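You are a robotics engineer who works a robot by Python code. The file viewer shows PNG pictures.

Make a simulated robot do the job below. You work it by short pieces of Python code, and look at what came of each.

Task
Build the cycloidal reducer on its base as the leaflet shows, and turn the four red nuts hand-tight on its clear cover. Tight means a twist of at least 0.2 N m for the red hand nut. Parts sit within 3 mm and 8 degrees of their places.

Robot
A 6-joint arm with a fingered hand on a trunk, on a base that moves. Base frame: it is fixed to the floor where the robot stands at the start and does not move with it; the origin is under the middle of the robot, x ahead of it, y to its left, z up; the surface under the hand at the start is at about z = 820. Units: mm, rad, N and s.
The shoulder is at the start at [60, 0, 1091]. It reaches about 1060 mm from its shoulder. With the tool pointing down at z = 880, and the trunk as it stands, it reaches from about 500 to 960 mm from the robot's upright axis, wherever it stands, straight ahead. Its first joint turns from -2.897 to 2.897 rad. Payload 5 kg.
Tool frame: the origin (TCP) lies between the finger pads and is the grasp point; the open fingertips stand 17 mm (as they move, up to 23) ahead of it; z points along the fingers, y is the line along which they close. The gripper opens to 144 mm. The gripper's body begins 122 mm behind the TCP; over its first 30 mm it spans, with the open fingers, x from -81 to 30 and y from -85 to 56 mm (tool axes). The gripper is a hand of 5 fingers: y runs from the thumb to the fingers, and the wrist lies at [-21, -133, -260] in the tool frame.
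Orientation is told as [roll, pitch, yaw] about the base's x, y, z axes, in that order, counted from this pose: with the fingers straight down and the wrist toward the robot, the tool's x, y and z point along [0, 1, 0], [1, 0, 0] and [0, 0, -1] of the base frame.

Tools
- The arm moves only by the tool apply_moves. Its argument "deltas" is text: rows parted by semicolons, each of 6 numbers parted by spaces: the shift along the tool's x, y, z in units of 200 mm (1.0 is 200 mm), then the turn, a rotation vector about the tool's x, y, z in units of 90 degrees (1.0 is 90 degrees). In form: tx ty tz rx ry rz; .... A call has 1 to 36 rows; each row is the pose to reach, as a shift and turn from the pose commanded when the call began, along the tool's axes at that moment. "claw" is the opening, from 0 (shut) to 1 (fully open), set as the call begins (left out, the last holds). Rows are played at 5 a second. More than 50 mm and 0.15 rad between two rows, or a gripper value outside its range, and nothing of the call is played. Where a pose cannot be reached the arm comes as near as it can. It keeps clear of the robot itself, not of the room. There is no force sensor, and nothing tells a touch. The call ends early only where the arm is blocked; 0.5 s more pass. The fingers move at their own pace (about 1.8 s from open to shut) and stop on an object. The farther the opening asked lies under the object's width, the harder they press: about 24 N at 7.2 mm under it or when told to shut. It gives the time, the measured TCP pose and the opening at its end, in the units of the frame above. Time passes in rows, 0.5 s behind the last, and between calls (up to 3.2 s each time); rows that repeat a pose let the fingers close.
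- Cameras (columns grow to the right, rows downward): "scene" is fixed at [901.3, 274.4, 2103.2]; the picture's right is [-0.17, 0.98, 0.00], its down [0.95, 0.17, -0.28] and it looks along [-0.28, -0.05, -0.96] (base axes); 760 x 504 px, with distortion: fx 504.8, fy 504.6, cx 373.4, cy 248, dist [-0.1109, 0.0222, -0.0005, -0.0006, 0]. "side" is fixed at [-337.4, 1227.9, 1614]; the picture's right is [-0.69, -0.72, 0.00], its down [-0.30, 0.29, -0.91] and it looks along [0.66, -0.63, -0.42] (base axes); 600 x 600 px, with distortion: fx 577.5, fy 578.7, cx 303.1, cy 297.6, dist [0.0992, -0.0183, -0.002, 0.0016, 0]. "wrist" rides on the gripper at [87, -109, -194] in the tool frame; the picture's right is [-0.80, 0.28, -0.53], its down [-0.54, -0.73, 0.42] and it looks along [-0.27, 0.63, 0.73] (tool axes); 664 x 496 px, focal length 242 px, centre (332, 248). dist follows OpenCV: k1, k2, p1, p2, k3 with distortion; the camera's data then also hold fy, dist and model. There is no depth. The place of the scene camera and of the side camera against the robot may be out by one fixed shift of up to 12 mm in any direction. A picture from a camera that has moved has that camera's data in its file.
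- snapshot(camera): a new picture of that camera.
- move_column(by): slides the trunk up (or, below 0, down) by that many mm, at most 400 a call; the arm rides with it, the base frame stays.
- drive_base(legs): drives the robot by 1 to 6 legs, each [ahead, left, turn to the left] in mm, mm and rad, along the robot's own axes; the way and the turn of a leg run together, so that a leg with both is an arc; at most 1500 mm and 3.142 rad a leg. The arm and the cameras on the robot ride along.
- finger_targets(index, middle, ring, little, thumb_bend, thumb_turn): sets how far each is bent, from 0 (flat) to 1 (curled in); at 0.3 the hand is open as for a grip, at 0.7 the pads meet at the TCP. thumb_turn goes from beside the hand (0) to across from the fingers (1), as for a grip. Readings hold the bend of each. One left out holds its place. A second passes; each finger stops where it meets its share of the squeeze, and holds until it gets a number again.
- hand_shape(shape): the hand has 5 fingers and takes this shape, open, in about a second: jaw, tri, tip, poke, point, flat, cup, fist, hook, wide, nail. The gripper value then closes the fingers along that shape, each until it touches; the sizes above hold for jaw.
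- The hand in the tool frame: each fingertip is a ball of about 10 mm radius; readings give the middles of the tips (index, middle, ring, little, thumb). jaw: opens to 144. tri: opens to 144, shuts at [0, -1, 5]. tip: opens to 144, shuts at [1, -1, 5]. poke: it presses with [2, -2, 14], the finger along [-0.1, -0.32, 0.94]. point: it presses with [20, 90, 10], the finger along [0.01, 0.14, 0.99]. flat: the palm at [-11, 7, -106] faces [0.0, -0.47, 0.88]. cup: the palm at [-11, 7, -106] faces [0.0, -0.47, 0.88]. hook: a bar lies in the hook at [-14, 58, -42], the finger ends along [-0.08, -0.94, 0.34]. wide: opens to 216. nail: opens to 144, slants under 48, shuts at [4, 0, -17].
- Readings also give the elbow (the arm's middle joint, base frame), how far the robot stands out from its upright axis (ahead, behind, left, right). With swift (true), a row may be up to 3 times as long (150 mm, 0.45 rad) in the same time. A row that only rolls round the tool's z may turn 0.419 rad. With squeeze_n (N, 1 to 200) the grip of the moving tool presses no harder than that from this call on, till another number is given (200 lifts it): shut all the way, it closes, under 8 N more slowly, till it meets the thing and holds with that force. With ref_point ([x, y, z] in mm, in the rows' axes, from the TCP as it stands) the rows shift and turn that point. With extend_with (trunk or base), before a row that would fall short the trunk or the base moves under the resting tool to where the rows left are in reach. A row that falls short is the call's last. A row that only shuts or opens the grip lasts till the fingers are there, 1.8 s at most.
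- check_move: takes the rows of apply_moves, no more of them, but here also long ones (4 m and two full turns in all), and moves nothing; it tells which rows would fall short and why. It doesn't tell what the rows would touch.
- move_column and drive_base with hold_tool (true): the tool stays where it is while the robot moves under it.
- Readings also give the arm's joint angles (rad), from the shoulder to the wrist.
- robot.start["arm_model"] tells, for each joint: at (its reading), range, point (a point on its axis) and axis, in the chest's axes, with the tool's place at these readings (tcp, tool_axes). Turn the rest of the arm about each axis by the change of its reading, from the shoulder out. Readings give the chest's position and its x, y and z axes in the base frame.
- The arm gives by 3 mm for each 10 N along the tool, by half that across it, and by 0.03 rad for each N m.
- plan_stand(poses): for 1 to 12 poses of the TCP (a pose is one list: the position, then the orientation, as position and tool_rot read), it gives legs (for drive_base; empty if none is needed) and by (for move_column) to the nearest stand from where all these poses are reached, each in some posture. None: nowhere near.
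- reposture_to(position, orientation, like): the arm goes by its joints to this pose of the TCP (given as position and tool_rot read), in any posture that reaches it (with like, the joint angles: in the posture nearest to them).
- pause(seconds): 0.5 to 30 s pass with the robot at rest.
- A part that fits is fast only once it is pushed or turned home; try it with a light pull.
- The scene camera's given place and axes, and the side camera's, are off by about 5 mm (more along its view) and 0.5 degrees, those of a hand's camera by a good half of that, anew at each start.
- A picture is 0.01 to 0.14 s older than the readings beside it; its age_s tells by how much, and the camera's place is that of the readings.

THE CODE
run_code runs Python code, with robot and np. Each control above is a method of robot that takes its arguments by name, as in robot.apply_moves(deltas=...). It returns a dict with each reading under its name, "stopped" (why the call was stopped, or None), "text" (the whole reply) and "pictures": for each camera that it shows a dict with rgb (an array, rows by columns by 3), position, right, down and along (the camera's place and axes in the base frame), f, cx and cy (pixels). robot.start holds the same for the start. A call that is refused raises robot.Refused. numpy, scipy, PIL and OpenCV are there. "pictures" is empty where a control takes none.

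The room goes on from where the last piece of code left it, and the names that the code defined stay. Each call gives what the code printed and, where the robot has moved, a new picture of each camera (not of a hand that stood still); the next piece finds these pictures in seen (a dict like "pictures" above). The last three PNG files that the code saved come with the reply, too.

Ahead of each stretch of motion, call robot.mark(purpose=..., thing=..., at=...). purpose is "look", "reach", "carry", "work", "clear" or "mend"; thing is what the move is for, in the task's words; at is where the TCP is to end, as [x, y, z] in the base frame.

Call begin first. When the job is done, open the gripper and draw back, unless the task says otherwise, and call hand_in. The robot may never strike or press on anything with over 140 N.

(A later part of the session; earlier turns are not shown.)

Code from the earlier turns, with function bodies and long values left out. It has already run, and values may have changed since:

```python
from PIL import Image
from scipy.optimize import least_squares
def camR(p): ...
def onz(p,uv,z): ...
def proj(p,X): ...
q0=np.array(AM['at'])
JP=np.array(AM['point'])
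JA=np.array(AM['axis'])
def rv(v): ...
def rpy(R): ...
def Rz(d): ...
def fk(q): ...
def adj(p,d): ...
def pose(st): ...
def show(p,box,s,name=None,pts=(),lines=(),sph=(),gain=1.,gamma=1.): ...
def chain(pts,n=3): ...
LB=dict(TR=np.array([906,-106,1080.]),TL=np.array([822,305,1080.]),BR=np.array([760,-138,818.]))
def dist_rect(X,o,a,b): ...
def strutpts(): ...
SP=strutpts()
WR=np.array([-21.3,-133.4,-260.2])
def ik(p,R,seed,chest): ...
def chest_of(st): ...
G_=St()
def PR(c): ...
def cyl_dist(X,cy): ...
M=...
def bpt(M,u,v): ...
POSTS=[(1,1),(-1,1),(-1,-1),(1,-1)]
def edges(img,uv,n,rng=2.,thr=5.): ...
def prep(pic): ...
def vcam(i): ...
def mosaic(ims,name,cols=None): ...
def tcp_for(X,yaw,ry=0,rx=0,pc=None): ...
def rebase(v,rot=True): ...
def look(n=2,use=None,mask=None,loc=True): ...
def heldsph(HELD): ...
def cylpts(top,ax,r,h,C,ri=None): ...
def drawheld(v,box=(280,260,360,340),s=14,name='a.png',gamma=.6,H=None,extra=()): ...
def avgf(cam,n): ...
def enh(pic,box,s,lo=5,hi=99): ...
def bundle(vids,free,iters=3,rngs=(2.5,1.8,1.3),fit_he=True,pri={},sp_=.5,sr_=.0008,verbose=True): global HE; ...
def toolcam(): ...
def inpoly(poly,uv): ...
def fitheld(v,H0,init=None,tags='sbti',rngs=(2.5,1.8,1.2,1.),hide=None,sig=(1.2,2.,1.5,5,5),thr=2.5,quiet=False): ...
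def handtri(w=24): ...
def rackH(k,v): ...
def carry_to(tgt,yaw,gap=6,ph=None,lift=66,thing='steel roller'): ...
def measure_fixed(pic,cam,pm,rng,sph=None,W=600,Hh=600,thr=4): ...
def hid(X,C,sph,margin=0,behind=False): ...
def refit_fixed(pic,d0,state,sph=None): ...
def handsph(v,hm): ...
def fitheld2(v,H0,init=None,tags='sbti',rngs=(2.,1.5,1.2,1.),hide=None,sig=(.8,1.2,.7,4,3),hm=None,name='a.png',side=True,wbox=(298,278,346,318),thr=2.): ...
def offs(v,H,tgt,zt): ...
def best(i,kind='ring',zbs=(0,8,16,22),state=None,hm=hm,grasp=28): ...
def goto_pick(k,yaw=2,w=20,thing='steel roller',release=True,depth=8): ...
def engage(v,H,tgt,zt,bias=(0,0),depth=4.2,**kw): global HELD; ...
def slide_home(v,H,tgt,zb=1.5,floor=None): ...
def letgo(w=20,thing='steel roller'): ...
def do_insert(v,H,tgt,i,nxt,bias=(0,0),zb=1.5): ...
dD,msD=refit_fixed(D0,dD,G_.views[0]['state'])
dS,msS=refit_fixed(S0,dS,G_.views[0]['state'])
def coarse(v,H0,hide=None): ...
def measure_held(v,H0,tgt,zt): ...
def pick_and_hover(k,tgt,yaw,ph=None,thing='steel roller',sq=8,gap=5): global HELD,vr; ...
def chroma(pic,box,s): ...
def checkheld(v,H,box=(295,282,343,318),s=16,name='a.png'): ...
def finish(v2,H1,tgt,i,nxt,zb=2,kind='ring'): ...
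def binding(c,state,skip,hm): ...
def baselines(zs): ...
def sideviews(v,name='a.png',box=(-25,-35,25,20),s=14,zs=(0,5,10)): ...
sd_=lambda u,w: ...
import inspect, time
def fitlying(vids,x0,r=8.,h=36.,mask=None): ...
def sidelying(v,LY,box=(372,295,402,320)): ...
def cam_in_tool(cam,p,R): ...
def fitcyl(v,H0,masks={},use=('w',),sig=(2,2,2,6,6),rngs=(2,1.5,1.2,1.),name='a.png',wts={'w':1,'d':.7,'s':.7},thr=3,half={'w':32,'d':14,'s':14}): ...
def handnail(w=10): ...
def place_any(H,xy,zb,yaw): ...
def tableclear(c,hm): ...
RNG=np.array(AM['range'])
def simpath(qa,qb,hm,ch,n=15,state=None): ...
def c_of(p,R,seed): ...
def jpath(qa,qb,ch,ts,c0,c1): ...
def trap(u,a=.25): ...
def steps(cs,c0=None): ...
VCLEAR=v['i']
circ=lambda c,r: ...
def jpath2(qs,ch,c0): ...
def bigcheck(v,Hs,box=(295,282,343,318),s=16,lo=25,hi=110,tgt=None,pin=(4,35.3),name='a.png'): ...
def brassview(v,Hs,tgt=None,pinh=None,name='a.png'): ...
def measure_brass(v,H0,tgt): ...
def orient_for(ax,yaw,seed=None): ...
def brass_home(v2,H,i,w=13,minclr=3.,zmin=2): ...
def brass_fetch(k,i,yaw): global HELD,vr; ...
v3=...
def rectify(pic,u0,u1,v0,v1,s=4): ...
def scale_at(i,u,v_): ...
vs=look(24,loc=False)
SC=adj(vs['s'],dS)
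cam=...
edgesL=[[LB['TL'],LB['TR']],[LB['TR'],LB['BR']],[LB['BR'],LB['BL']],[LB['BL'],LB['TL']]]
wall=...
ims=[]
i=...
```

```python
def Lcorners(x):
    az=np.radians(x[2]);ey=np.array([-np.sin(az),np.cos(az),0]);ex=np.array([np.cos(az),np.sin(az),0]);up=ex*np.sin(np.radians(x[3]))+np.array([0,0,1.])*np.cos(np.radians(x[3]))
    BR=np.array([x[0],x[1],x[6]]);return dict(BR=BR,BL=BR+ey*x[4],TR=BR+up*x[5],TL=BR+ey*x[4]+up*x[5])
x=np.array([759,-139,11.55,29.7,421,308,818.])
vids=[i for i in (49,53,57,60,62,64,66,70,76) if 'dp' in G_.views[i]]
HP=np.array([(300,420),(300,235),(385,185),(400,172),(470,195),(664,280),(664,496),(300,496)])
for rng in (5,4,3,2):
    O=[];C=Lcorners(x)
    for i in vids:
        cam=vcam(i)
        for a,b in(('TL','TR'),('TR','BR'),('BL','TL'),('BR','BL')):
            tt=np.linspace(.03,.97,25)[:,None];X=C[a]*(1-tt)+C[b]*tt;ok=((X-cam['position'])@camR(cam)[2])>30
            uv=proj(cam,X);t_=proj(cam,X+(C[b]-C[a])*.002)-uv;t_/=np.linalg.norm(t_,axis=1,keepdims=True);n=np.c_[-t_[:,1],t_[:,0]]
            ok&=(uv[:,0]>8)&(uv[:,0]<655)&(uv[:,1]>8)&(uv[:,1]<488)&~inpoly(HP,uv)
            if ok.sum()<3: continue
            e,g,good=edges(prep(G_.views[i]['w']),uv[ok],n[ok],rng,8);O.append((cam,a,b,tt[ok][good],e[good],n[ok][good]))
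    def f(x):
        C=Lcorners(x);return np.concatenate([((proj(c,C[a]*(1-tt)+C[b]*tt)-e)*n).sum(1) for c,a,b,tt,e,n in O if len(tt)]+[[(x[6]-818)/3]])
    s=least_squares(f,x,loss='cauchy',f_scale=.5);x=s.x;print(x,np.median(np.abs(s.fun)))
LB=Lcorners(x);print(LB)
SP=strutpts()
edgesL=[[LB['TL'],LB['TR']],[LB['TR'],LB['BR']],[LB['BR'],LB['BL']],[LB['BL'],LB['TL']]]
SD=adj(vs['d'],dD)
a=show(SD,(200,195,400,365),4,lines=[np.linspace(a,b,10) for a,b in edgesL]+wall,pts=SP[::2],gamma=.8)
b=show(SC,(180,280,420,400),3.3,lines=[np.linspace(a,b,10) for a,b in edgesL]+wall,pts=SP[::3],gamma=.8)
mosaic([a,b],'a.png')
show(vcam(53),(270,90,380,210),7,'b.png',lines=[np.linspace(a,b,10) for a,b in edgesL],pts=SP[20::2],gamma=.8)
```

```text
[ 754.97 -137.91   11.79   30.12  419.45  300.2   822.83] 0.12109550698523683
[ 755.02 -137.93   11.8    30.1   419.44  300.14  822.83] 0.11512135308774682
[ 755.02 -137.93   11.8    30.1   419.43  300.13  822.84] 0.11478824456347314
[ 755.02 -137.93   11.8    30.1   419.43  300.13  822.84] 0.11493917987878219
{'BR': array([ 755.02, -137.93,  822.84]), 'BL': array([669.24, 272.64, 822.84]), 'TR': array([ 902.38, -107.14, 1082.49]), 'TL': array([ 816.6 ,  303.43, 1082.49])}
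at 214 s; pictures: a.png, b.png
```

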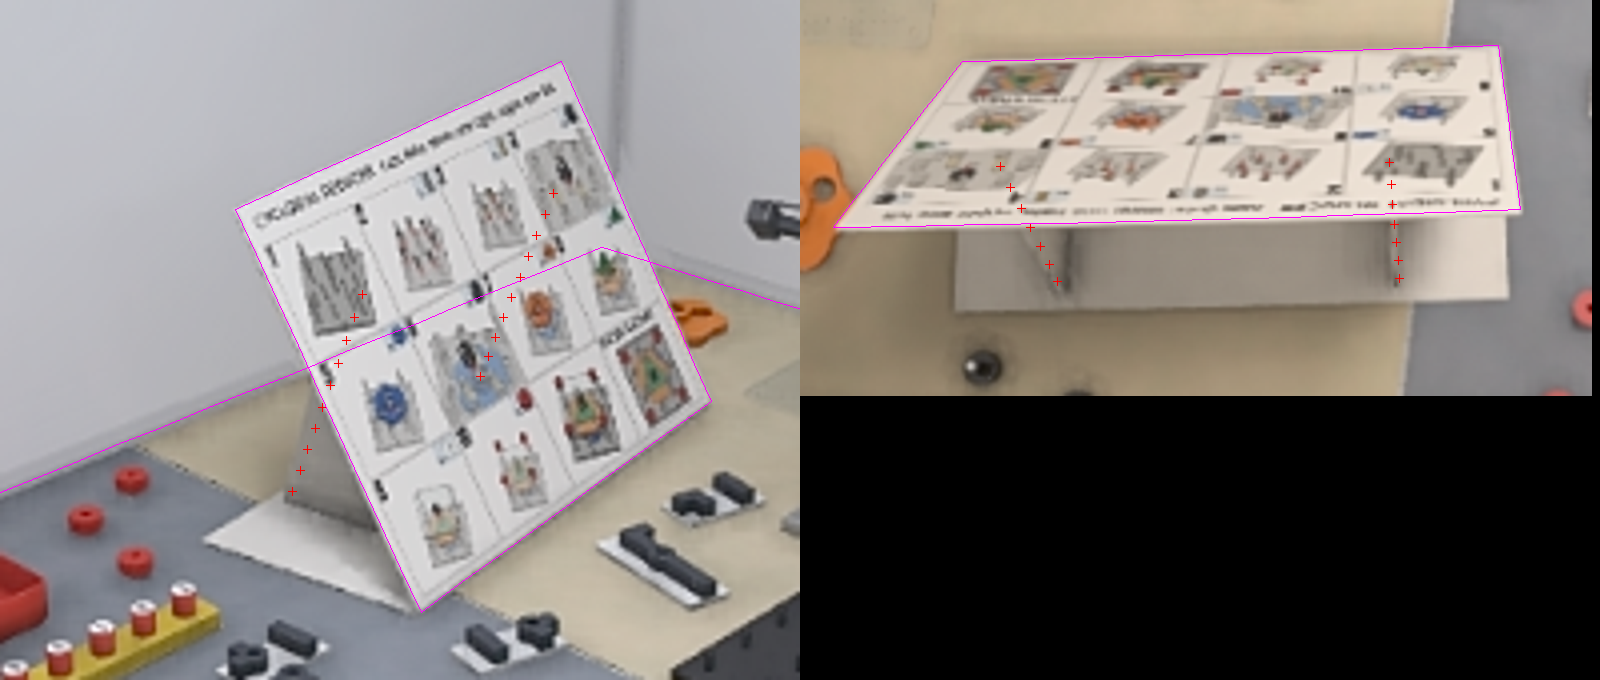

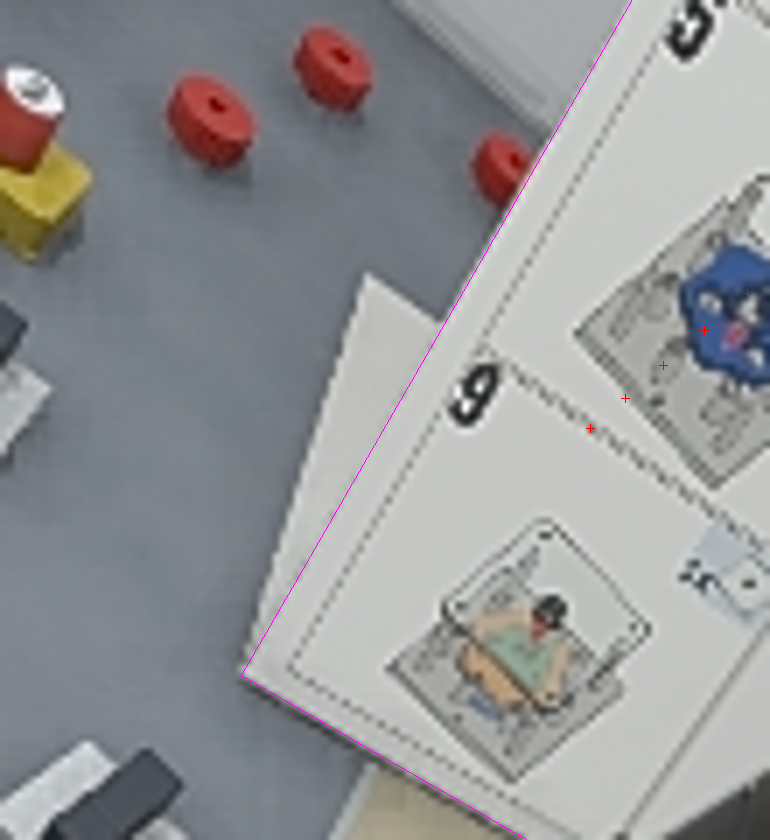

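```python
print({k:G_.st[k] for k in G_.st if k not in('pictures','text')})
def strutpts():
    o=[];ey=(LB['TL']-LB['TR']);ey/=np.linalg.norm(ey);ex=np.array([ey[1],-ey[0],0])
    for s in(84,336):
        A=LB['BR']+ey*s;B=A+(LB['TR']-LB['BR'])*.78;C=A+ex*184;C[2]=820
        for t in np.linspace(0,1,24):
            for u in(0,.25,.5): P_=B*(1-t)+C*t;o.append(P_*(1-u)+A*u)
    return np.array(o)
SP=strutpts()
# cam centres and dots from the scene picture
img=vs['s']['rgb'].astype(float).mean(2)
def blob(c,r,dark,thr):
    y,x=np.mgrid[:img.shape[0],:img.shape[1]];m=np.hypot(x-c[0],y-c[1])<r
    w=np.clip((thr-img) if dark else (img-thr),0,None)*m;return np.array([(w*x).sum(),(w*y).sum()])/w.sum()
CAM={}
for k,c,d in(('c1',(235,391),(231.3,390.5)),('c2',(263.7,403),(260.1,404.2))):
    dd=blob(d,2,False,70)
    t_=np.linspace(0,2*np.pi,24,endpoint=False);n=np.c_[np.cos(t_),np.sin(t_)];e,g,good=edges(prep(vs['s']),np.array(c)+5.4*n,n,1.5,5)
    good&=np.hypot(*(e-dd).T)>3
    s=least_squares(lambda z:np.hypot(*(e[good]-z[:2]).T)-z[2],[*c,5.4]).x
    C=onz(SC,s[:2],818+11);D=onz(SC,dd,818+17);CAM[k]=C;print(k,s,C,D,D-C,np.degrees(np.arctan2(*(D-C)[1::-1])),'r',s[2]*np.linalg.norm(onz(SC,s[:2]+[1,0],830)-onz(SC,s[:2],830)))
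# shaft steps from view 68 and 57
for i,uvs in((68,[(262,268),(415,195)]),(57,[(830-550,240),(970-550,165)])):
    cam=vcam(i);c0=proj(cam,np.r_[M['bx'],M['by'],M['bz']+30]).round().astype(int)
    zs=np.arange(0,70,5);print(i,((proj(cam,np.c_[np.full(14,M['bx']),np.full(14,M['by']),M['bz']+zs])+.5-(c0-25))*11).round().tolist())
def sqlines(z0,z1,h):
    P=[np.r_[bpt(M,a*h,b*h),0] for a,b in((1,1),(-1,1),(-1,-1),(1,-1),(1,1))];P=np.array(P)
    return [P+[0,0,M['bz']+z0],P+[0,0,M['bz']+z1]]+[np.array([p+[0,0,M['bz']+z0],p+[0,0,M['bz']+z1]]) for p in P[:4]]
ims=[]
for i in(68,57,64,49):
    if 'dp' not in G_.views[i]: continue
    cam=vcam(i);c0=proj(cam,np.r_[M['bx'],M['by'],M['bz']+30]).round().astype(int);ims.append(show(cam,(c0[0]-25,c0[1]-25,c0[0]+25,c0[1]+25),12,gamma=.8,lines=sqlines(0,36,4)+[(circ(np.r_[M['bx'],M['by'],M['bz']+62],3.8),(0,255,0))]))
mosaic(ims,'c.png',2)
```

```text
{'stopped': None, 'time_s': 214.1, 'position': [534.1, -81.1, 878.0], 'tool_rot': [0.045, -0.022, -1.155], 'width': 13.8, 'shape': 'tri', 'bend': [0.66, 0.66, 0.96, 0.98, 0.66, 1.0], 'fingertips': [[12.2, 16.1, 6.2], [-13.5, 16.5, 5.7], [-34.6, -10.4, -80.1], [-52.0, -11.6, -91.1], [-0.5, -17.8, 4.5]], 'joint angles': [-0.058, 0.305, 0.0, 1.662, -1.061, 1.183, 1.26], 'elbow': [56.6, 10.9, 1257.4], "joints allow a turn about the tool's z of": [1.396, -0.873], 'trunk travel left (down, up)': [-340.0, 250.0], 'robot x, y, heading': [-150.1, 0.8, 0.002], 'stands out': [731.0, 319.0, 319.0, 319.0], 'chest position': [-148.7, 0.5, 931.6], 'chest axes': [[1.0, 0.0016, -0.0012], [-0.0016, 1.0, -0.0004], [0.0012, 0.0004, 1.0]]}
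c1 [235.03 391.1    5.73] [978.74 -64.52 829.  ] [978.58 -72.6  835.  ] [-0.17 -8.08  6.  ] -91.1782515340256 r 14.314042601762246
c2 [263.71 403.11   5.59] [993.4   11.87 829.  ] [997.18   4.94 835.  ] [ 3.79 -6.93  6.  ] -61.32870591996494 r 13.776285051851918
68 [[176.0, 344.0], [193.0, 333.0], [210.0, 322.0], [228.0, 311.0], [247.0, 300.0], [266.0, 288.0], [285.0, 276.0], [305.0, 263.0], [326.0, 250.0], [347.0, 237.0], [369.0, 223.0], [391.0, 209.0], [414.0, 195.0], [438.0, 180.0]]
57 [[165.0, 381.0], [184.0, 365.0], [203.0, 349.0], [223.0, 332.0], [243.0, 316.0], [264.0, 298.0], [285.0, 281.0], [307.0, 263.0], [329.0, 244.0], [352.0, 225.0], [375.0, 205.0], [400.0, 185.0], [424.0, 165.0], [450.0, 143.0]]
at 214 s; pictures: c.png
```

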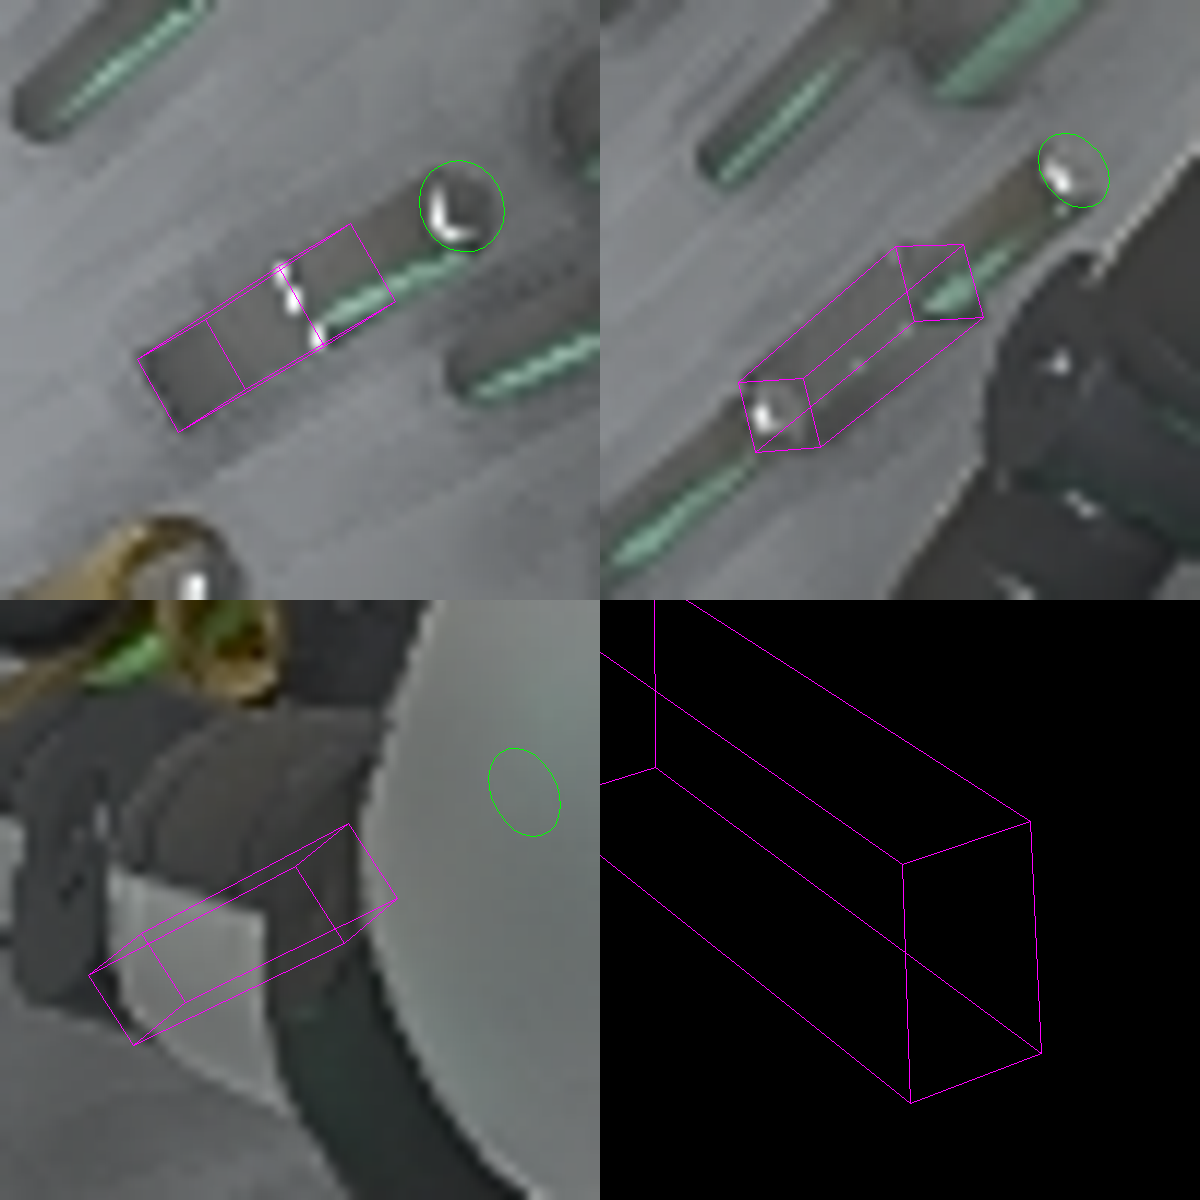

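```python
def handtip(w=36):
    h=w/2+10.5;o=[]
    o+=chain([(.5,h,6,10),(4,h+9,-17,11),(8,h+17,-45,12),(15,45,-98,17)],4)
    o+=chain([(.5,-h-1,4,11),(1,-h-6,-9,11),(2,-h-11,-21,14.5),(3,-h-15,-42,12),(5,-h-19,-64,17),(8,-h-17,-100,22),(10,-33,-135,23)],2)
    o.append(np.array((.5,-h-7,11,6.)));o.append(np.array((.5,h+5,13,5.)))
    for mcp,pip,dip,tp in[((-12,45,-98,15),(-13,51,-40,12),(-13,12,-39,11),(-13,-5,-67,10)),((-37,43,-103,15),(-36,47,-47,12),(-36,8,-48,11),(-35,-10,-78,10)),((-64,38,-112,16),(-59,42,-58,12),(-55,6,-59,11),(-52,-11,-88,10))]:
        o+=chain([mcp,pip,dip,tp],4)
        o+=chain([mcp,(mcp[0]*.8,-45,-155,24)],4)
    o+=chain([(15,45,-98,17),(5,-45,-155,26)],4)
    o+=chain([(-21,-65,-170,38),(-21,-100,-216,42),(-21,-133,-260,56)],2)
    o+=chain([(5,-80,-190,8),(80,-110,-198,8)],4);o.append(np.array((90,-116,-203,22.)))
    return np.array(o,float)
def envparts(X,r):
    d1=dist_rect(X,LB['TR'],LB['TL']-LB['TR'],LB['BR']-LB['TR'])-4-r
    d2=(1060-(X[...,1]+342)*.0495-X[...,0])-r
    d3=(X[...,1]-(-378+(X[...,0]-428)*.0505))-r
    d4_=np.min(np.linalg.norm(X[...,None,:]-SP,axis=-1),-1)-3-r
    return np.array([d1,d2,d3,d4_])
def armsph(q,ch):
    a,B,pts=fk(q);P=ch[0]+pts@ch[1].T;p=ch[0]+ch[1]@a;R=ch[1]@B;w=p+R@WR
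    # forearm axis = axis of joint 5
    Rj=np.eye(3)
    for i in range(4):
        if i!=2: Rj=Rj@rv(JA[i]/np.linalg.norm(JA[i])*(q[i]-q0[i]))
    ax=ch[1]@Rj@JA[4];ax/=np.linalg.norm(ax);ax*=np.sign(ax@(P[3]-w))
    o=[np.r_[w+ax*t,56 if t<110 else 46] for t in np.linspace(30,390,13)]+[np.r_[P[3],75]]
    return np.array(o)
def chest_at(bx,by,zs,hd=0): return np.array([bx+1.4,by,zs]),Rz(hd)
PC2=np.array([.5,-.5,5.])
def ikbest(p,R,ch,seeds=([.2,.9,0,.6,1.2,1.2,-2.2],[.2,.6,0,1.2,.8,1.,-2.],[0,.3,0,1.7,-1.,1.2,1.2])):
    for s in seeds:
        q,e=ik(p,R,s,ch)
        if e<1e-4 and ((q>=RNG[:,0]-1e-6)&(q<=RNG[:,1]+1e-6)).all(): return q
    return None
HT=handtip(40)
def graspsearch(C,stands,yaws_,rys,rxs,hm=HT,pc=PC2,Dmax=762):
    out=[]
    for yaw in yaws_:
        for ry in rys:
            for rx in rxs:
                c=tcp_for(C,yaw,ry,rx,pc);p,R=PR(c);X=p+hm[:,:3]@R.T;E=envparts(X,hm[:,3])
                if E.min()<0: continue
                for st in stands:
                    ch=chest_at(*st);D=np.linalg.norm(p+R@WR-ch[0]-ch[1]@JP[1]*[1,1,0]*1)
                    if D>Dmax: continue
                    q=ikbest(p,R,ch)
                    if q is None: continue
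                    A=armsph(q,ch);EA=envparts(A[:,:3],A[:,3])
                    out.append(np.r_[min(E.min(),EA.min()),yaw,ry,rx,st[:3],D,E.min(1),EA.min(1)[[0,2]],E.min(0).argmin(),q[[0,1,3,4,5,6]]])
    out=np.array(out);return out[np.argsort(-out[:,0])] if len(out) else out
print(JP[:2])
np.set_printoptions(linewidth=220)
for k in('c1','c2'):
    o=graspsearch(np.r_[CAM[k][:2],831],[(90,-40,z) for z in(1000,1100)],range(70,136,5),range(-55,-14,5),(-3,));print(k);print(o[:14].round(1))
```

```text
[[  59.9   -0.1 -171.4]
 [  59.9   -0.1    0.2]]
c1
[[  14.3   90.   -25.    -3.    90.   -40.  1100.   755.    17.8   26.3   89.    14.3   41.3   96.4   12.     0.2    1.3    0.6    0.5    1.4   -2.6]
 [  14.3   90.   -25.    -3.    90.   -40.  1000.   758.1   17.8   26.3   89.    14.3   40.2   96.7   12.     0.2    1.2    0.5    0.4    1.5   -2.6]
 [  11.    80.   -20.    -3.    90.   -40.  1100.   749.6   11.    13.5  103.2   28.    32.1  110.    88.     0.2    1.3    0.6    0.5    1.3   -2.4]
 [  11.    80.   -20.    -3.    90.   -40.  1000.   753.7   11.    13.5  103.2   28.    30.9  110.3   88.     0.2    1.1    0.6    0.4    1.4   -2.3]
 [   8.6   85.   -25.    -3.    90.   -40.  1000.   744.2    8.6   23.2   98.2   17.9   37.4  105.6   88.     0.2    1.1    0.7    0.4    1.4   -2.5]
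 [   8.6   85.   -25.    -3.    90.   -40.  1100.   741.1    8.6   23.2   98.2   17.9   38.5  105.2   88.     0.2    1.2    0.7    0.5    1.2   -2.6]
 [   5.8   90.   -30.    -3.    90.   -40.  1000.   736.4    9.2   33.6   90.5    5.8   45.    98.2   12.     0.2    1.1    0.8    0.5    1.4   -2.7]
 [   5.8   90.   -30.    -3.    90.   -40.  1100.   734.5    9.2   33.6   90.5    5.8   46.1   97.8   12.     0.2    1.2    0.8    0.6    1.2   -2.8]
 [   5.7  110.   -45.    -3.    90.   -40.  1000.   747.7   34.1   46.6   42.2    5.7   78.1   51.6   10.     0.3    1.2    0.7   -1.6   -1.6    0.9]
 [   5.7  110.   -45.    -3.    90.   -40.  1100.   750.8   34.1   46.6   42.2    5.7   78.9   51.2   10.     0.3    1.3    0.6   -1.6   -1.5    0.7]
 [   4.9  110.   -50.    -3.    90.   -40.  1100.   738.6   32.1   46.3   38.     4.9   83.5   47.     9.     0.3    1.3    0.8   -1.6   -1.5    0.6]
 [   4.9  110.   -50.    -3.    90.   -40.  1000.   733.3   32.1   46.3   38.     4.9   82.6   47.5    9.     0.3    1.1    0.8   -1.6   -1.6    0.7]
 [   4.7  110.   -55.    -3.    90.   -40.  1000.   720.4   30.8   46.    34.2    4.7   86.2   43.7    9.     0.3    1.1    0.9   -1.5   -1.5    0.5]
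 [   4.7  110.   -55.    -3.    90.   -40.  1100.   728.2   30.8   46.    34.2    4.7   87.1   43.2    9.     0.3    1.3    0.9   -1.5   -1.5    0.4]]
c2
[]
at 214 s; pictures: none, as the robot has not moved
```

```python
for rx in(-8,-12,-16,-20,-25):
    o=graspsearch(np.r_[CAM['c2'][:2],831+23*np.sin(np.radians(-rx-2.4))],[(90,-40,1050)],range(60,126,5),range(-55,-14,5),(rx,));print(rx);print(o[:3].round(1))
ims=[]
for i in (76,62,VCLEAR):
    V=G_.views[i];st=V['st'];p,R=pose(st);ch_=chest_of(st);A=armsph(np.array(st['joint angles']),ch_);hm_=handtip(14)[-9:]
    sp=[(a[:3],a[3]) for a in A[::2]]+[(p+R@h[:3],h[3]) for h in hm_[[0,2,8]]]+[(p+R@WR,56)]
    for key,dd in(('d',dD),('s',dS)):
        cam=adj(V[key],dd);c0=proj(cam,p+R@WR).round().astype(int);ims.append(show(cam,(c0[0]-55,c0[1]-55,c0[0]+55,c0[1]+55),5,sph=sp))
mosaic([ims[j] for j in(0,2,4,1,3,5)],'a.png',3)
```

```text
-8
[]
-12
[[   6.5  100.   -35.   -12.    90.   -40.  1050.   755.3    6.5   27.5  112.5    7.7    8.9  119.1   90.     0.2    1.3    0.6    0.6    1.5   -2.9]
 [   0.9  105.   -40.   -12.    90.   -40.  1050.   756.    14.3   31.9  102.     0.9   17.2  108.9   84.     0.2    1.3    0.6   -1.6   -1.5    1. ]]
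-16
[[   9.1  100.   -35.   -16.    90.   -40.  1050.   760.6   15.    26.7   99.3    9.1   19.4  106.3   84.     0.2    1.3    0.5    0.7    1.6   -2.9]
 [   1.9   95.   -30.   -16.    90.   -40.  1050.   761.1    1.9   17.7  107.4   16.4   12.8  114.2   97.     0.2    1.3    0.5    0.6    1.5   -2.7]]
-20
[[   1.8   95.   -35.   -20.    90.   -40.  1050.   745.2    1.8   24.9   97.3    6.2   21.8  104.2   97.     0.2    1.3    0.7    0.8    1.5   -2.9]
 [   1.4  100.   -40.   -20.    90.   -40.  1050.   747.    15.4   33.3   88.9    1.4   28.1   96.1   84.     0.2    1.3    0.7   -1.4   -1.5    1. ]]
-25
[[   8.4   95.   -35.   -25.    90.   -40.  1050.   750.7    8.4   24.6   83.2    8.9   32.1   90.7   97.     0.2    1.3    0.6    0.9    1.5   -2.9]
 [   5.4  100.   -40.   -25.    90.   -40.  1050.   753.6   21.4   32.3   75.9    5.4   35.5   83.6   83.     0.2    1.3    0.6   -1.3   -1.6    1.1]]
at 214 s; pictures: a.png
```

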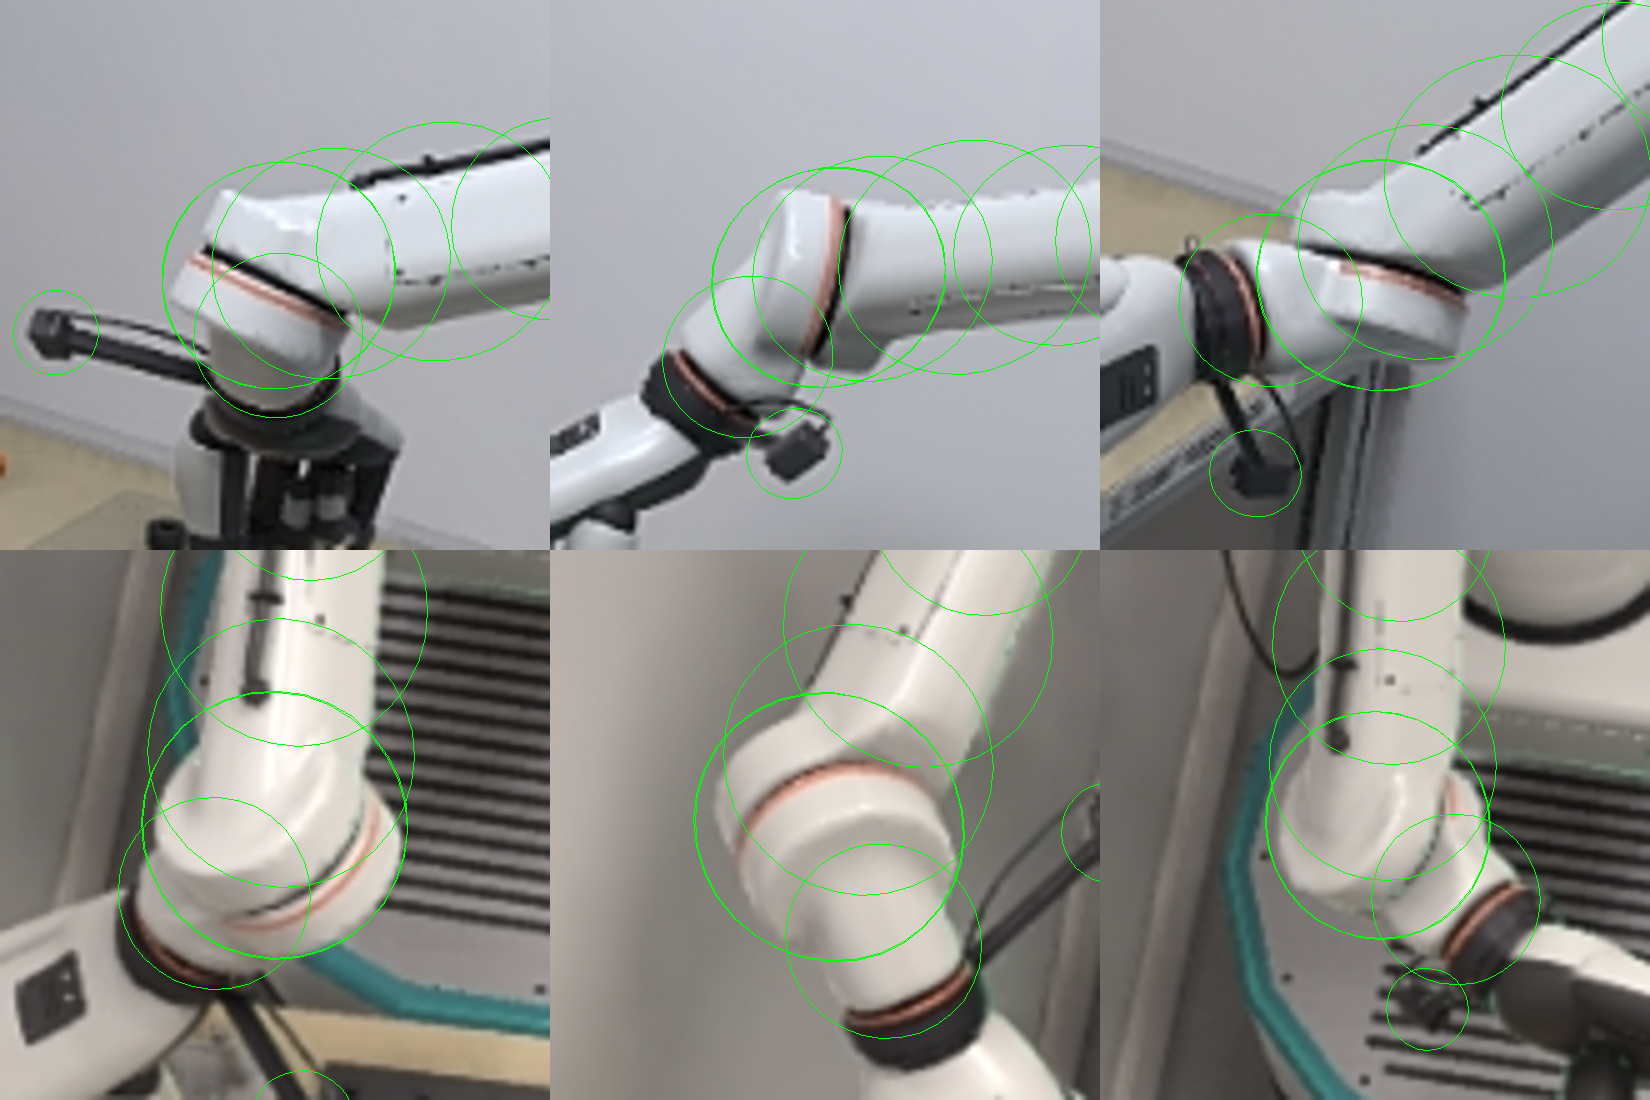

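```python
_ht=handtip
def handtip(w=36):
    h=_ht(w);h[-1,3]=18;return h
_as=armsph
def armsph(q,ch):
    A=_as(q,ch);A[:13,3]=[52,46,42]+[40]*10;return A
HT=handtip(40)
def allik(p,R,ch,n=14):
    rng=np.random.default_rng(0);out=[]
    for k in range(n):
        s=[rng.uniform(-.3,.6),rng.uniform(0,1),0,rng.uniform(.8,2),rng.uniform(-2.5,2.5),rng.choice([-1,1])*rng.uniform(.6,2),rng.uniform(-3,3)]
        q,e=ik(p,R,s,ch);q=(q+np.pi)%(2*np.pi)-np.pi
        if e<1e-4 and q[3]>.33 and abs(q[0])<1.6 and not any(np.abs(q-o).max()<.01 for o in out): out.append(q)
    return out
o=graspsearch(np.r_[CAM['c1'][:2],831],[(90,-40,1050)],range(76,96,2),range(-28,-15,2),(-3,));print(o[:10].round(1))
ctr=np.array([M['bx'],M['by']])
cg=tcp_for(np.r_[CAM['c1'][:2],831],86,-23,-3,PC2);cp_=tcp_for(np.r_[ctr+[0,-3],M['bz']+46],90,-23,-3,PC2)
print('grasp',allik(*PR(cg),chest_at(90,-40,1050)))
for st in[(90,-40,1050),(90,-40,930),(0,-40,1050),(-100,-40,1050),(-100,-40,930),(-200,-40,1050)]:
    print(st,allik(*PR(cp_),chest_at(*st)))
```

```text
[[  16.7   86.   -22.    -3.    90.   -40.  1050.   756.9   16.7   19.6   94.5   22.6   40.1  105.8   88.     0.2    1.2    0.5    0.4    1.4   -2.5]
 [  16.1   90.   -24.    -3.    90.   -40.  1050.   759.3   19.7   24.9   88.7   16.1   44.   100.3   12.     0.2    1.3    0.5    0.4    1.5   -2.6]
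 [  16.1   88.   -24.    -3.    90.   -40.  1050.   753.6   16.1   23.6   92.1   17.5   42.8  103.6   88.     0.2    1.2    0.6    0.4    1.4   -2.6]
 [  15.6   84.   -20.    -3.    90.   -40.  1050.   760.5   17.8   15.6   96.4   27.5   37.6  107.7   68.     0.2    1.3    0.5    0.4    1.5   -2.4]
 [  14.4   82.   -20.    -3.    90.   -40.  1050.   755.2   14.4   14.5   99.7   27.7   36.5  110.9   88.     0.2    1.2    0.6    0.4    1.4   -2.4]
 [  13.2   84.   -22.    -3.    90.   -40.  1050.   751.5   13.2   18.4   97.9   23.6   39.   109.1   88.     0.2    1.2    0.6    0.4    1.4   -2.5]
 [  12.6   90.   -26.    -3.    90.   -40.  1050.   750.6   15.9   27.8   89.3   12.6   45.8  100.8   12.     0.2    1.2    0.6    0.5    1.4   -2.6]
 [  12.5   86.   -24.    -3.    90.   -40.  1050.   748.1   12.5   22.4   95.7   19.1   41.7  107.    88.     0.2    1.2    0.7    0.5    1.4   -2.5]
 [  12.2   88.   -26.    -3.    90.   -40.  1050.   745.    12.2   26.5   93.    14.1   44.6  104.4   88.     0.2    1.2    0.7    0.5    1.4   -2.6]
 [  11.3   92.   -26.    -3.    90.   -40.  1050.   756.4   19.7   29.1   85.7   11.3   47.    97.4   12.     0.2    1.2    0.6    0.4    1.5   -2.7]]
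grasp [array([ 0.22,  1.21,  0.  ,  0.61, -1.92, -1.4 ,  1.42]), array([ 0.22,  1.21,  0.  ,  0.61,  0.43,  1.4 , -2.52])]
(90, -40, 1050) [array([ 0.62, -0.  ,  0.  ,  2.43, -1.87, -1.29,  0.59]), array([ 0.62, -0.  ,  0.  ,  2.43,  0.55,  1.29,  3.01])]
(90, -40, 930) [array([ 0.62, -0.23,  0.  ,  2.3 , -1.86, -1.59,  0.99]), array([ 0.62, -0.23,  0.  ,  2.3 ,  0.34,  1.59, -3.1 ])]
(0, -40, 1050) [array([ 0.49,  0.18,  0.  ,  2.2 , -1.84, -1.24,  0.67]), array([0.49, 0.18, 0.  , 2.2 , 0.61, 1.24, 3.12])]
(-100, -40, 1050) [array([ 0.4 ,  0.39,  0.  ,  1.91, -1.84, -1.24,  0.8 ]), array([ 0.4 ,  0.39,  0.  ,  1.91,  0.62,  1.24, -3.03])]
(-100, -40, 930) [array([ 0.4 ,  0.23,  0.  ,  1.8 , -1.87, -1.44,  1.1 ]), array([ 0.4 ,  0.23,  0.  ,  1.8 ,  0.45,  1.44, -2.87])]
(-200, -40, 1050) [array([ 0.33,  0.61,  0.  ,  1.56, -1.86, -1.28,  0.96]), array([ 0.33,  0.61,  0.  ,  1.56,  0.57,  1.28, -2.89])]
at 214 s; pictures: none, as the robot has not moved
```

```python
ORANGE=np.array([890.,-245.]);GREEN=np.array([498.,-253.]);COVER=np.array([690.,-245.])
def lowobs(extra=(),skip=()):
    o={'orange':(*ORANGE,54,838),'green':(*GREEN,45,842),'knob':(*COVER,14,842),'c1':(*CAM['c1'][:2],14,836),'c2':(*CAM['c2'][:2],14,836),'asm':(M['bx'],M['by'],66,892)}
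    for i,(a,b) in enumerate(POSTS): o['post%d'%i]=(*bpt(M,a*56,b*56),6,899)
    return [v for k,v in o.items() if k not in skip]+list(extra)
def gusset_d(X):
    ey=(LB['TL']-LB['TR']);ey/=np.linalg.norm(ey);ex=np.array([ey[1],-ey[0],0]);out=[]
    for s in(84,336):
        A=LB['BR']+ey*s;B=A+(LB['TR']-LB['BR'])*.78;C=A+ex*184;C[2]=820
        T=np.array([[(P-A)@ex,P[2]-A[2]] for P in(A,C,B)]);U=np.c_[(X-A)@ex,X[:,2]-A[2]];w=(X-A)@ey;dd=[];ins=np.ones(len(X),bool)
        for a,b in zip(T,np.roll(T,-1,0)):
            e=b-a;t_=np.clip((U-a)@e/(e@e),0,1);dd.append(np.linalg.norm(U-a-t_[:,None]*e,axis=1));ins&=(e[0]*(U-a)[:,1]-e[1]*(U-a)[:,0])>=0
        out.append(np.hypot(np.where(ins,0,np.min(dd,0)),w)-2)
    return np.min(out,0)
def envall(X,r,low):
    d1=dist_rect(X,LB['TR'],LB['TL']-LB['TR'],LB['BR']-LB['TR'])-4-r
    d2=(1060-(X[...,1]+342)*.0495-X[...,0])-r
    d3=(X[...,1]-(-378+(X[...,0]-428)*.0505))-r
    return np.array([d1,d2,d3,gusset_d(X)-r,cyl_dist(X,low).min(1)-r,X[:,2]-818-r])
def optpath(c0,c1,hm,low,ch,N=10,init=None,want=28,Dmax=757,wrot=2.6):
    sh=ch[0]+ch[1]@JP[1];S=np.array([1,1,1,wrot,wrot,wrot])
    P0=np.linspace(c0,c1,N+2) if init is None else np.array([np.interp(np.linspace(0,len(init)-1,N+2),np.arange(len(init)),np.array(init)[:,j]) for j in range(6)]).T
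    def cl(c):
        p,R=PR(c);return envall(p+hm[:,:3]@R.T,hm[:,3],low).min(1),np.linalg.norm(p+R@WR-sh)
    e0,e1=cl(np.array(c0))[0],cl(np.array(c1))[0]
    def f(x):
        P=np.vstack([c0,x.reshape(N,6),c1]);Q=np.vstack([P[1:-1],(P[1:]+P[:-1])/2]);r=[(np.diff(P,axis=0)*S).ravel()*.05,(np.diff(P,2,axis=0)*S).ravel()*.15]
        for c in Q:
            e,D=cl(c);d0=np.linalg.norm((c-c0)[:3]);d1=np.linalg.norm((c-c1)[:3]);w=np.minimum(want,np.minimum(e0+.5*d0,e1+.5*d1))
            r.append(np.maximum(w-e,0)*.8);r.append([max(D-Dmax,0)*1.5])
        return np.concatenate(r)
    s=least_squares(f,P0[1:-1].ravel(),x_scale=np.tile(1/S,N),max_nfev=40,diff_step=None)
    P=np.vstack([c0,s.x.reshape(N,6),c1])
    for c in P: e,D=cl(c);print(c.round(1),e.round(),round(D))
    return P
CH1=chest_at(90,-40,1051)
cg=tcp_for(np.r_[CAM['c1'][:2],831],87,-23,-3,PC2);chv=cg+[-3,-8,38,0,0,0]
cpre=np.array([700,-215,1000,40,-10,-3.])
t0=time.time();PIN=optpath(cpre,chv,handtip(44),lowobs(),CH1,N=8,init=[cpre,[850,-215,930,45,-15,-3],[950,-150,890,70,-20,-3],chv]);print(time.time()-t0)
```

```text
[ 700. -215. 1000.   40.  -10.   -3.] [114. 282.  24. 166. 139. 163.] 530
[ 750.2 -221.8  979.9   39.5  -12.7   -1.1] [ 80. 232.  31. 141. 122. 144.] 559
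[ 799.1 -227.8  960.2   40.2  -14.6    0. ] [ 52. 184.  31. 127. 106. 124.] 594
[ 845.1 -229.3  941.1   42.4  -16.     0.5] [ 36. 138.  28. 117.  85. 105.] 629
[ 886.2 -222.3  923.1   46.7  -17.6    0.5] [ 28.  98.  28. 112.  67.  87.] 660
[ 920.2 -205.4  907.1   53.6  -19.1   -0.5] [ 30.  66.  28. 103.  52.  72.] 687
[ 946.4 -181.1  893.8   62.3  -20.6   -2.3] [30. 44. 28. 89. 38. 58.] 711
[ 963.4 -151.2  884.1   72.   -21.8   -4.8] [29. 31. 28. 72. 39. 46.] 733
[ 971.1 -117.7  878.3   81.9  -22.2   -7.7] [27. 28. 29. 54. 30. 39.] 757
[974.3 -72.2 873.8  87.  -23.   -3. ] [ 9. 25. 85. 30. 26. 37.] 756
24.421700954437256
at 214 s; pictures: none, as the robot has not moved
```

```python
c_mid=PIN[6]
PEND=optpath(c_mid,cg,handtip(46),lowobs(),CH1,N=8,init=[c_mid,PIN[7],PIN[8],cg+[0,-12,24,0,0,-4],cg],want=22,Dmax=759)
qs=[];q=np.array([0.22,1.21,0,0.61,-1.92,-1.4,1.42])
for c in np.vstack([PIN[:6],PEND])[::-1]:
    q,e=ik(*PR(c),q,CH1);A=armsph(q,CH1);qs.append(q);print(c.round(),q,round(e,5),envall(A[:,:3],A[:,3],lowobs()).min(1)[:4].round())
qpre=qs[-1]
```

```text
[ 946.4 -181.1  893.8   62.3  -20.6   -2.3] [30. 44. 28. 89. 38. 58.] 711
[ 951.1 -161.   888.    66.1  -20.    -3.8] [23. 39. 32. 76. 33. 51.] 719
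[ 956.2 -141.7  882.3   70.1  -19.2   -5.4] [22. 35. 35. 64. 38. 44.] 730
[ 961.9 -123.6  876.6   74.   -18.3   -7. ] [22. 29. 37. 56. 29. 37.] 743
[ 966.2 -105.5  872.3   77.4  -18.1   -8.2] [22. 25. 44. 48. 24. 32.] 753
[969.4 -89.7 869.6  80.5 -18.5  -9.4] [23. 23. 50. 42. 23. 28.] 759
[972.6 -77.8 867.1  82.5 -20.  -10.7] [21. 22. 54. 37. 22. 25.] 759
[974.4 -70.6 863.3  84.4 -21.2 -10. ] [21. 22. 62. 33. 20. 22.] 759
[975.3 -66.2 848.8  86.  -21.9  -7. ] [24. 22. 76. 26. 11. 10.] 759
[977.3 -64.2 835.8  87.  -23.   -3. ] [16. 22. 93. 21.  9. -1.] 755
[977. -64. 836.  87. -23.  -3.] [ 0.22  1.23  0.    0.57 -1.91 -1.43  1.43] 0.0 [ 41. 142. 105. 124.]
[975. -66. 849.  86. -22.  -7.] [ 0.24  1.25  0.    0.52 -1.83 -1.5   1.49] 0.0 [ 58. 143.  88. 140.]
[974. -71. 863.  84. -21. -10.] [ 0.26  1.25  0.    0.51 -1.78 -1.53  1.53] 0.0 [ 73. 147.  75. 155.]
[973. -78. 867.  83. -20. -11.] [ 0.27  1.25  0.    0.51 -1.78 -1.53  1.56] 0.0 [ 81. 150.  67. 163.]
[969. -90. 870.  80. -19.  -9.] [ 0.28  1.23  0.    0.51 -1.81 -1.53  1.6 ] 0.0 [ 88. 152.  63. 170.]
[ 966. -106.  872.   77.  -18.   -8.] [ 0.29  1.18  0.    0.6  -1.85 -1.46  1.59] 0.0 [ 99. 161.  57. 179.]
[ 962. -124.  877.   74.  -18.   -7.] [ 0.31  1.1   0.    0.72 -1.89 -1.38  1.55] 0.0 [112. 174.  51. 189.]
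[ 956. -142.  882.   70.  -19.   -5.] [ 0.32  1.02  0.    0.84 -1.94 -1.27  1.51] 0.0 [124. 190.  49. 198.]
[ 951. -161.  888.   66.  -20.   -4.] [ 0.33  0.96  0.    0.93 -1.99 -1.18  1.5 ] 0.0 [136. 203.  46. 207.]
[ 946. -181.  894.   62.  -21.   -2.] [ 0.34  0.92  0.    0.98 -2.04 -1.11  1.51] 0.0 [149. 214.  43. 218.]
[ 920. -205.  907.   54.  -19.   -0.] [ 0.35  0.8   0.    1.14 -2.13 -0.99  1.6 ] 0.0 [174. 243.  43. 236.]
[ 886. -222.  923.   47.  -18.    0.] [ 0.38  0.68  0.    1.28 -2.19 -0.92  1.67] 0.0 [204. 276.  43. 260.]
[ 845. -229.  941.   42.  -16.    0.] [ 0.4   0.56  0.    1.43 -2.2  -0.89  1.71] 0.0 [241. 316.  44. 289.]
[ 799. -228.  960.   40.  -15.    0.] [ 0.43  0.43  0.    1.58 -2.18 -0.89  1.71] 0.0 [282. 361.  47. 322.]
[ 750. -222.  980.   40.  -13.   -1.] [ 0.48  0.3   0.    1.72 -2.13 -0.93  1.69] 0.0 [328. 408.  48. 361.]
[ 700. -215. 1000.   40.  -10.   -3.] [ 0.54  0.18  0.    1.83 -2.06 -1.04  1.68] 0.0 [376. 456.  43. 405.]
at 214 s; pictures: none, as the robot has not moved
```

```python
def P6(c): return [*map(float,c[:3]),*map(float,rpy(PR(c)[1]))]
print(robot.plan_stand(poses=[P6(c) for c in (PEND[6],PEND[8],cg,cp_)])['text'])
ch=chest_of(G_.st);ch2=(ch[0]+[0,0,120],ch[1]);qa=np.array(G_.st['joint angles'])
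simpath(qa,qpre,handtri(14),ch2,n=11)
for t in np.linspace(0,1,6):
    A=armsph(qa+(qpre-qa)*t,ch2);print(envall(A[:,:3],A[:,3],lowobs()).min(1)[:4].round())
# shelf edge check
cam=vcam(62)
ims=[show(vcam(62),(0,200,332,496),2.6,lines=[np.array([[x-(y+80)*.05,y,z] for y in np.linspace(-300,600,20)]) for x,z in((403,818),(403,250),(428,250))])]
ims.append(show(SD,(300,380,600,600),3,lines=[np.array([[x-(y+80)*.05,y,z] for y in np.linspace(-300,600,20)]) for x,z in((403,818),(403,250),(428,250))]+[(circ(np.array([-150,0,z]),319),(0,255,0)) for z in(150,250)]))
mosaic(ims,'a.png')
```

```text
legs: None
by: None
0.0 [534. -81. 999.] z [ 0.05 -0.   -1.  ] x [0.91 0.4  0.05] env 219.0 cyl 95.0 tab 153.0
0.1 [ 575. -124. 1024.] z [ 0.17 -0.09 -0.98] x [0.83 0.54 0.09] env 175.0 cyl 110.0 tab 175.0
0.2 [ 608. -153. 1049.] z [ 0.27 -0.16 -0.95] x [0.73 0.68 0.09] env 145.0 cyl 131.0 tab 197.0
0.3 [ 631. -170. 1070.] z [ 0.35 -0.19 -0.92] x [0.6  0.8  0.06] env 127.0 cyl 156.0 tab 217.0
0.4 [ 645. -177. 1085.] z [ 0.41 -0.2  -0.89] x [ 0.44  0.9  -0.  ] env 121.0 cyl 174.0 tab 229.0
0.5 [ 646. -177. 1089.] z [ 0.45 -0.19 -0.87] x [ 0.27  0.96 -0.07] env 124.0 cyl 179.0 tab 234.0
0.6 [ 636. -173. 1084.] z [ 0.45 -0.17 -0.88] x [ 0.09  0.99 -0.15] env 133.0 cyl 171.0 tab 229.0
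0.7 [ 612. -168. 1070.] z [ 0.43 -0.14 -0.89] x [-0.1   0.97 -0.2 ] env 146.0 cyl 153.0 tab 216.0
0.8 [ 575. -165. 1049.] z [ 0.37 -0.12 -0.92] x [-0.29  0.93 -0.23] env 125.0 cyl 133.0 tab 197.0
0.9 [ 524. -166. 1024.] z [ 0.27 -0.1  -0.96] x [-0.47  0.85 -0.23] env 101.0 cyl 115.0 tab 175.0
1.0 [ 460. -174. 1000.] z [ 0.15 -0.1  -0.98] x [-0.63  0.76 -0.17] env 79.0 cyl 86.0 tab 154.0
[420. 570. 331. 433.]
[439. 582. 298. 449.]
[463. 601. 241. 466.]
[491. 626. 188. 493.]
[524. 657. 140. 529.]
[561. 694.  96. 569.]
at 214 s; pictures: scene, wrist, side, a.png
```

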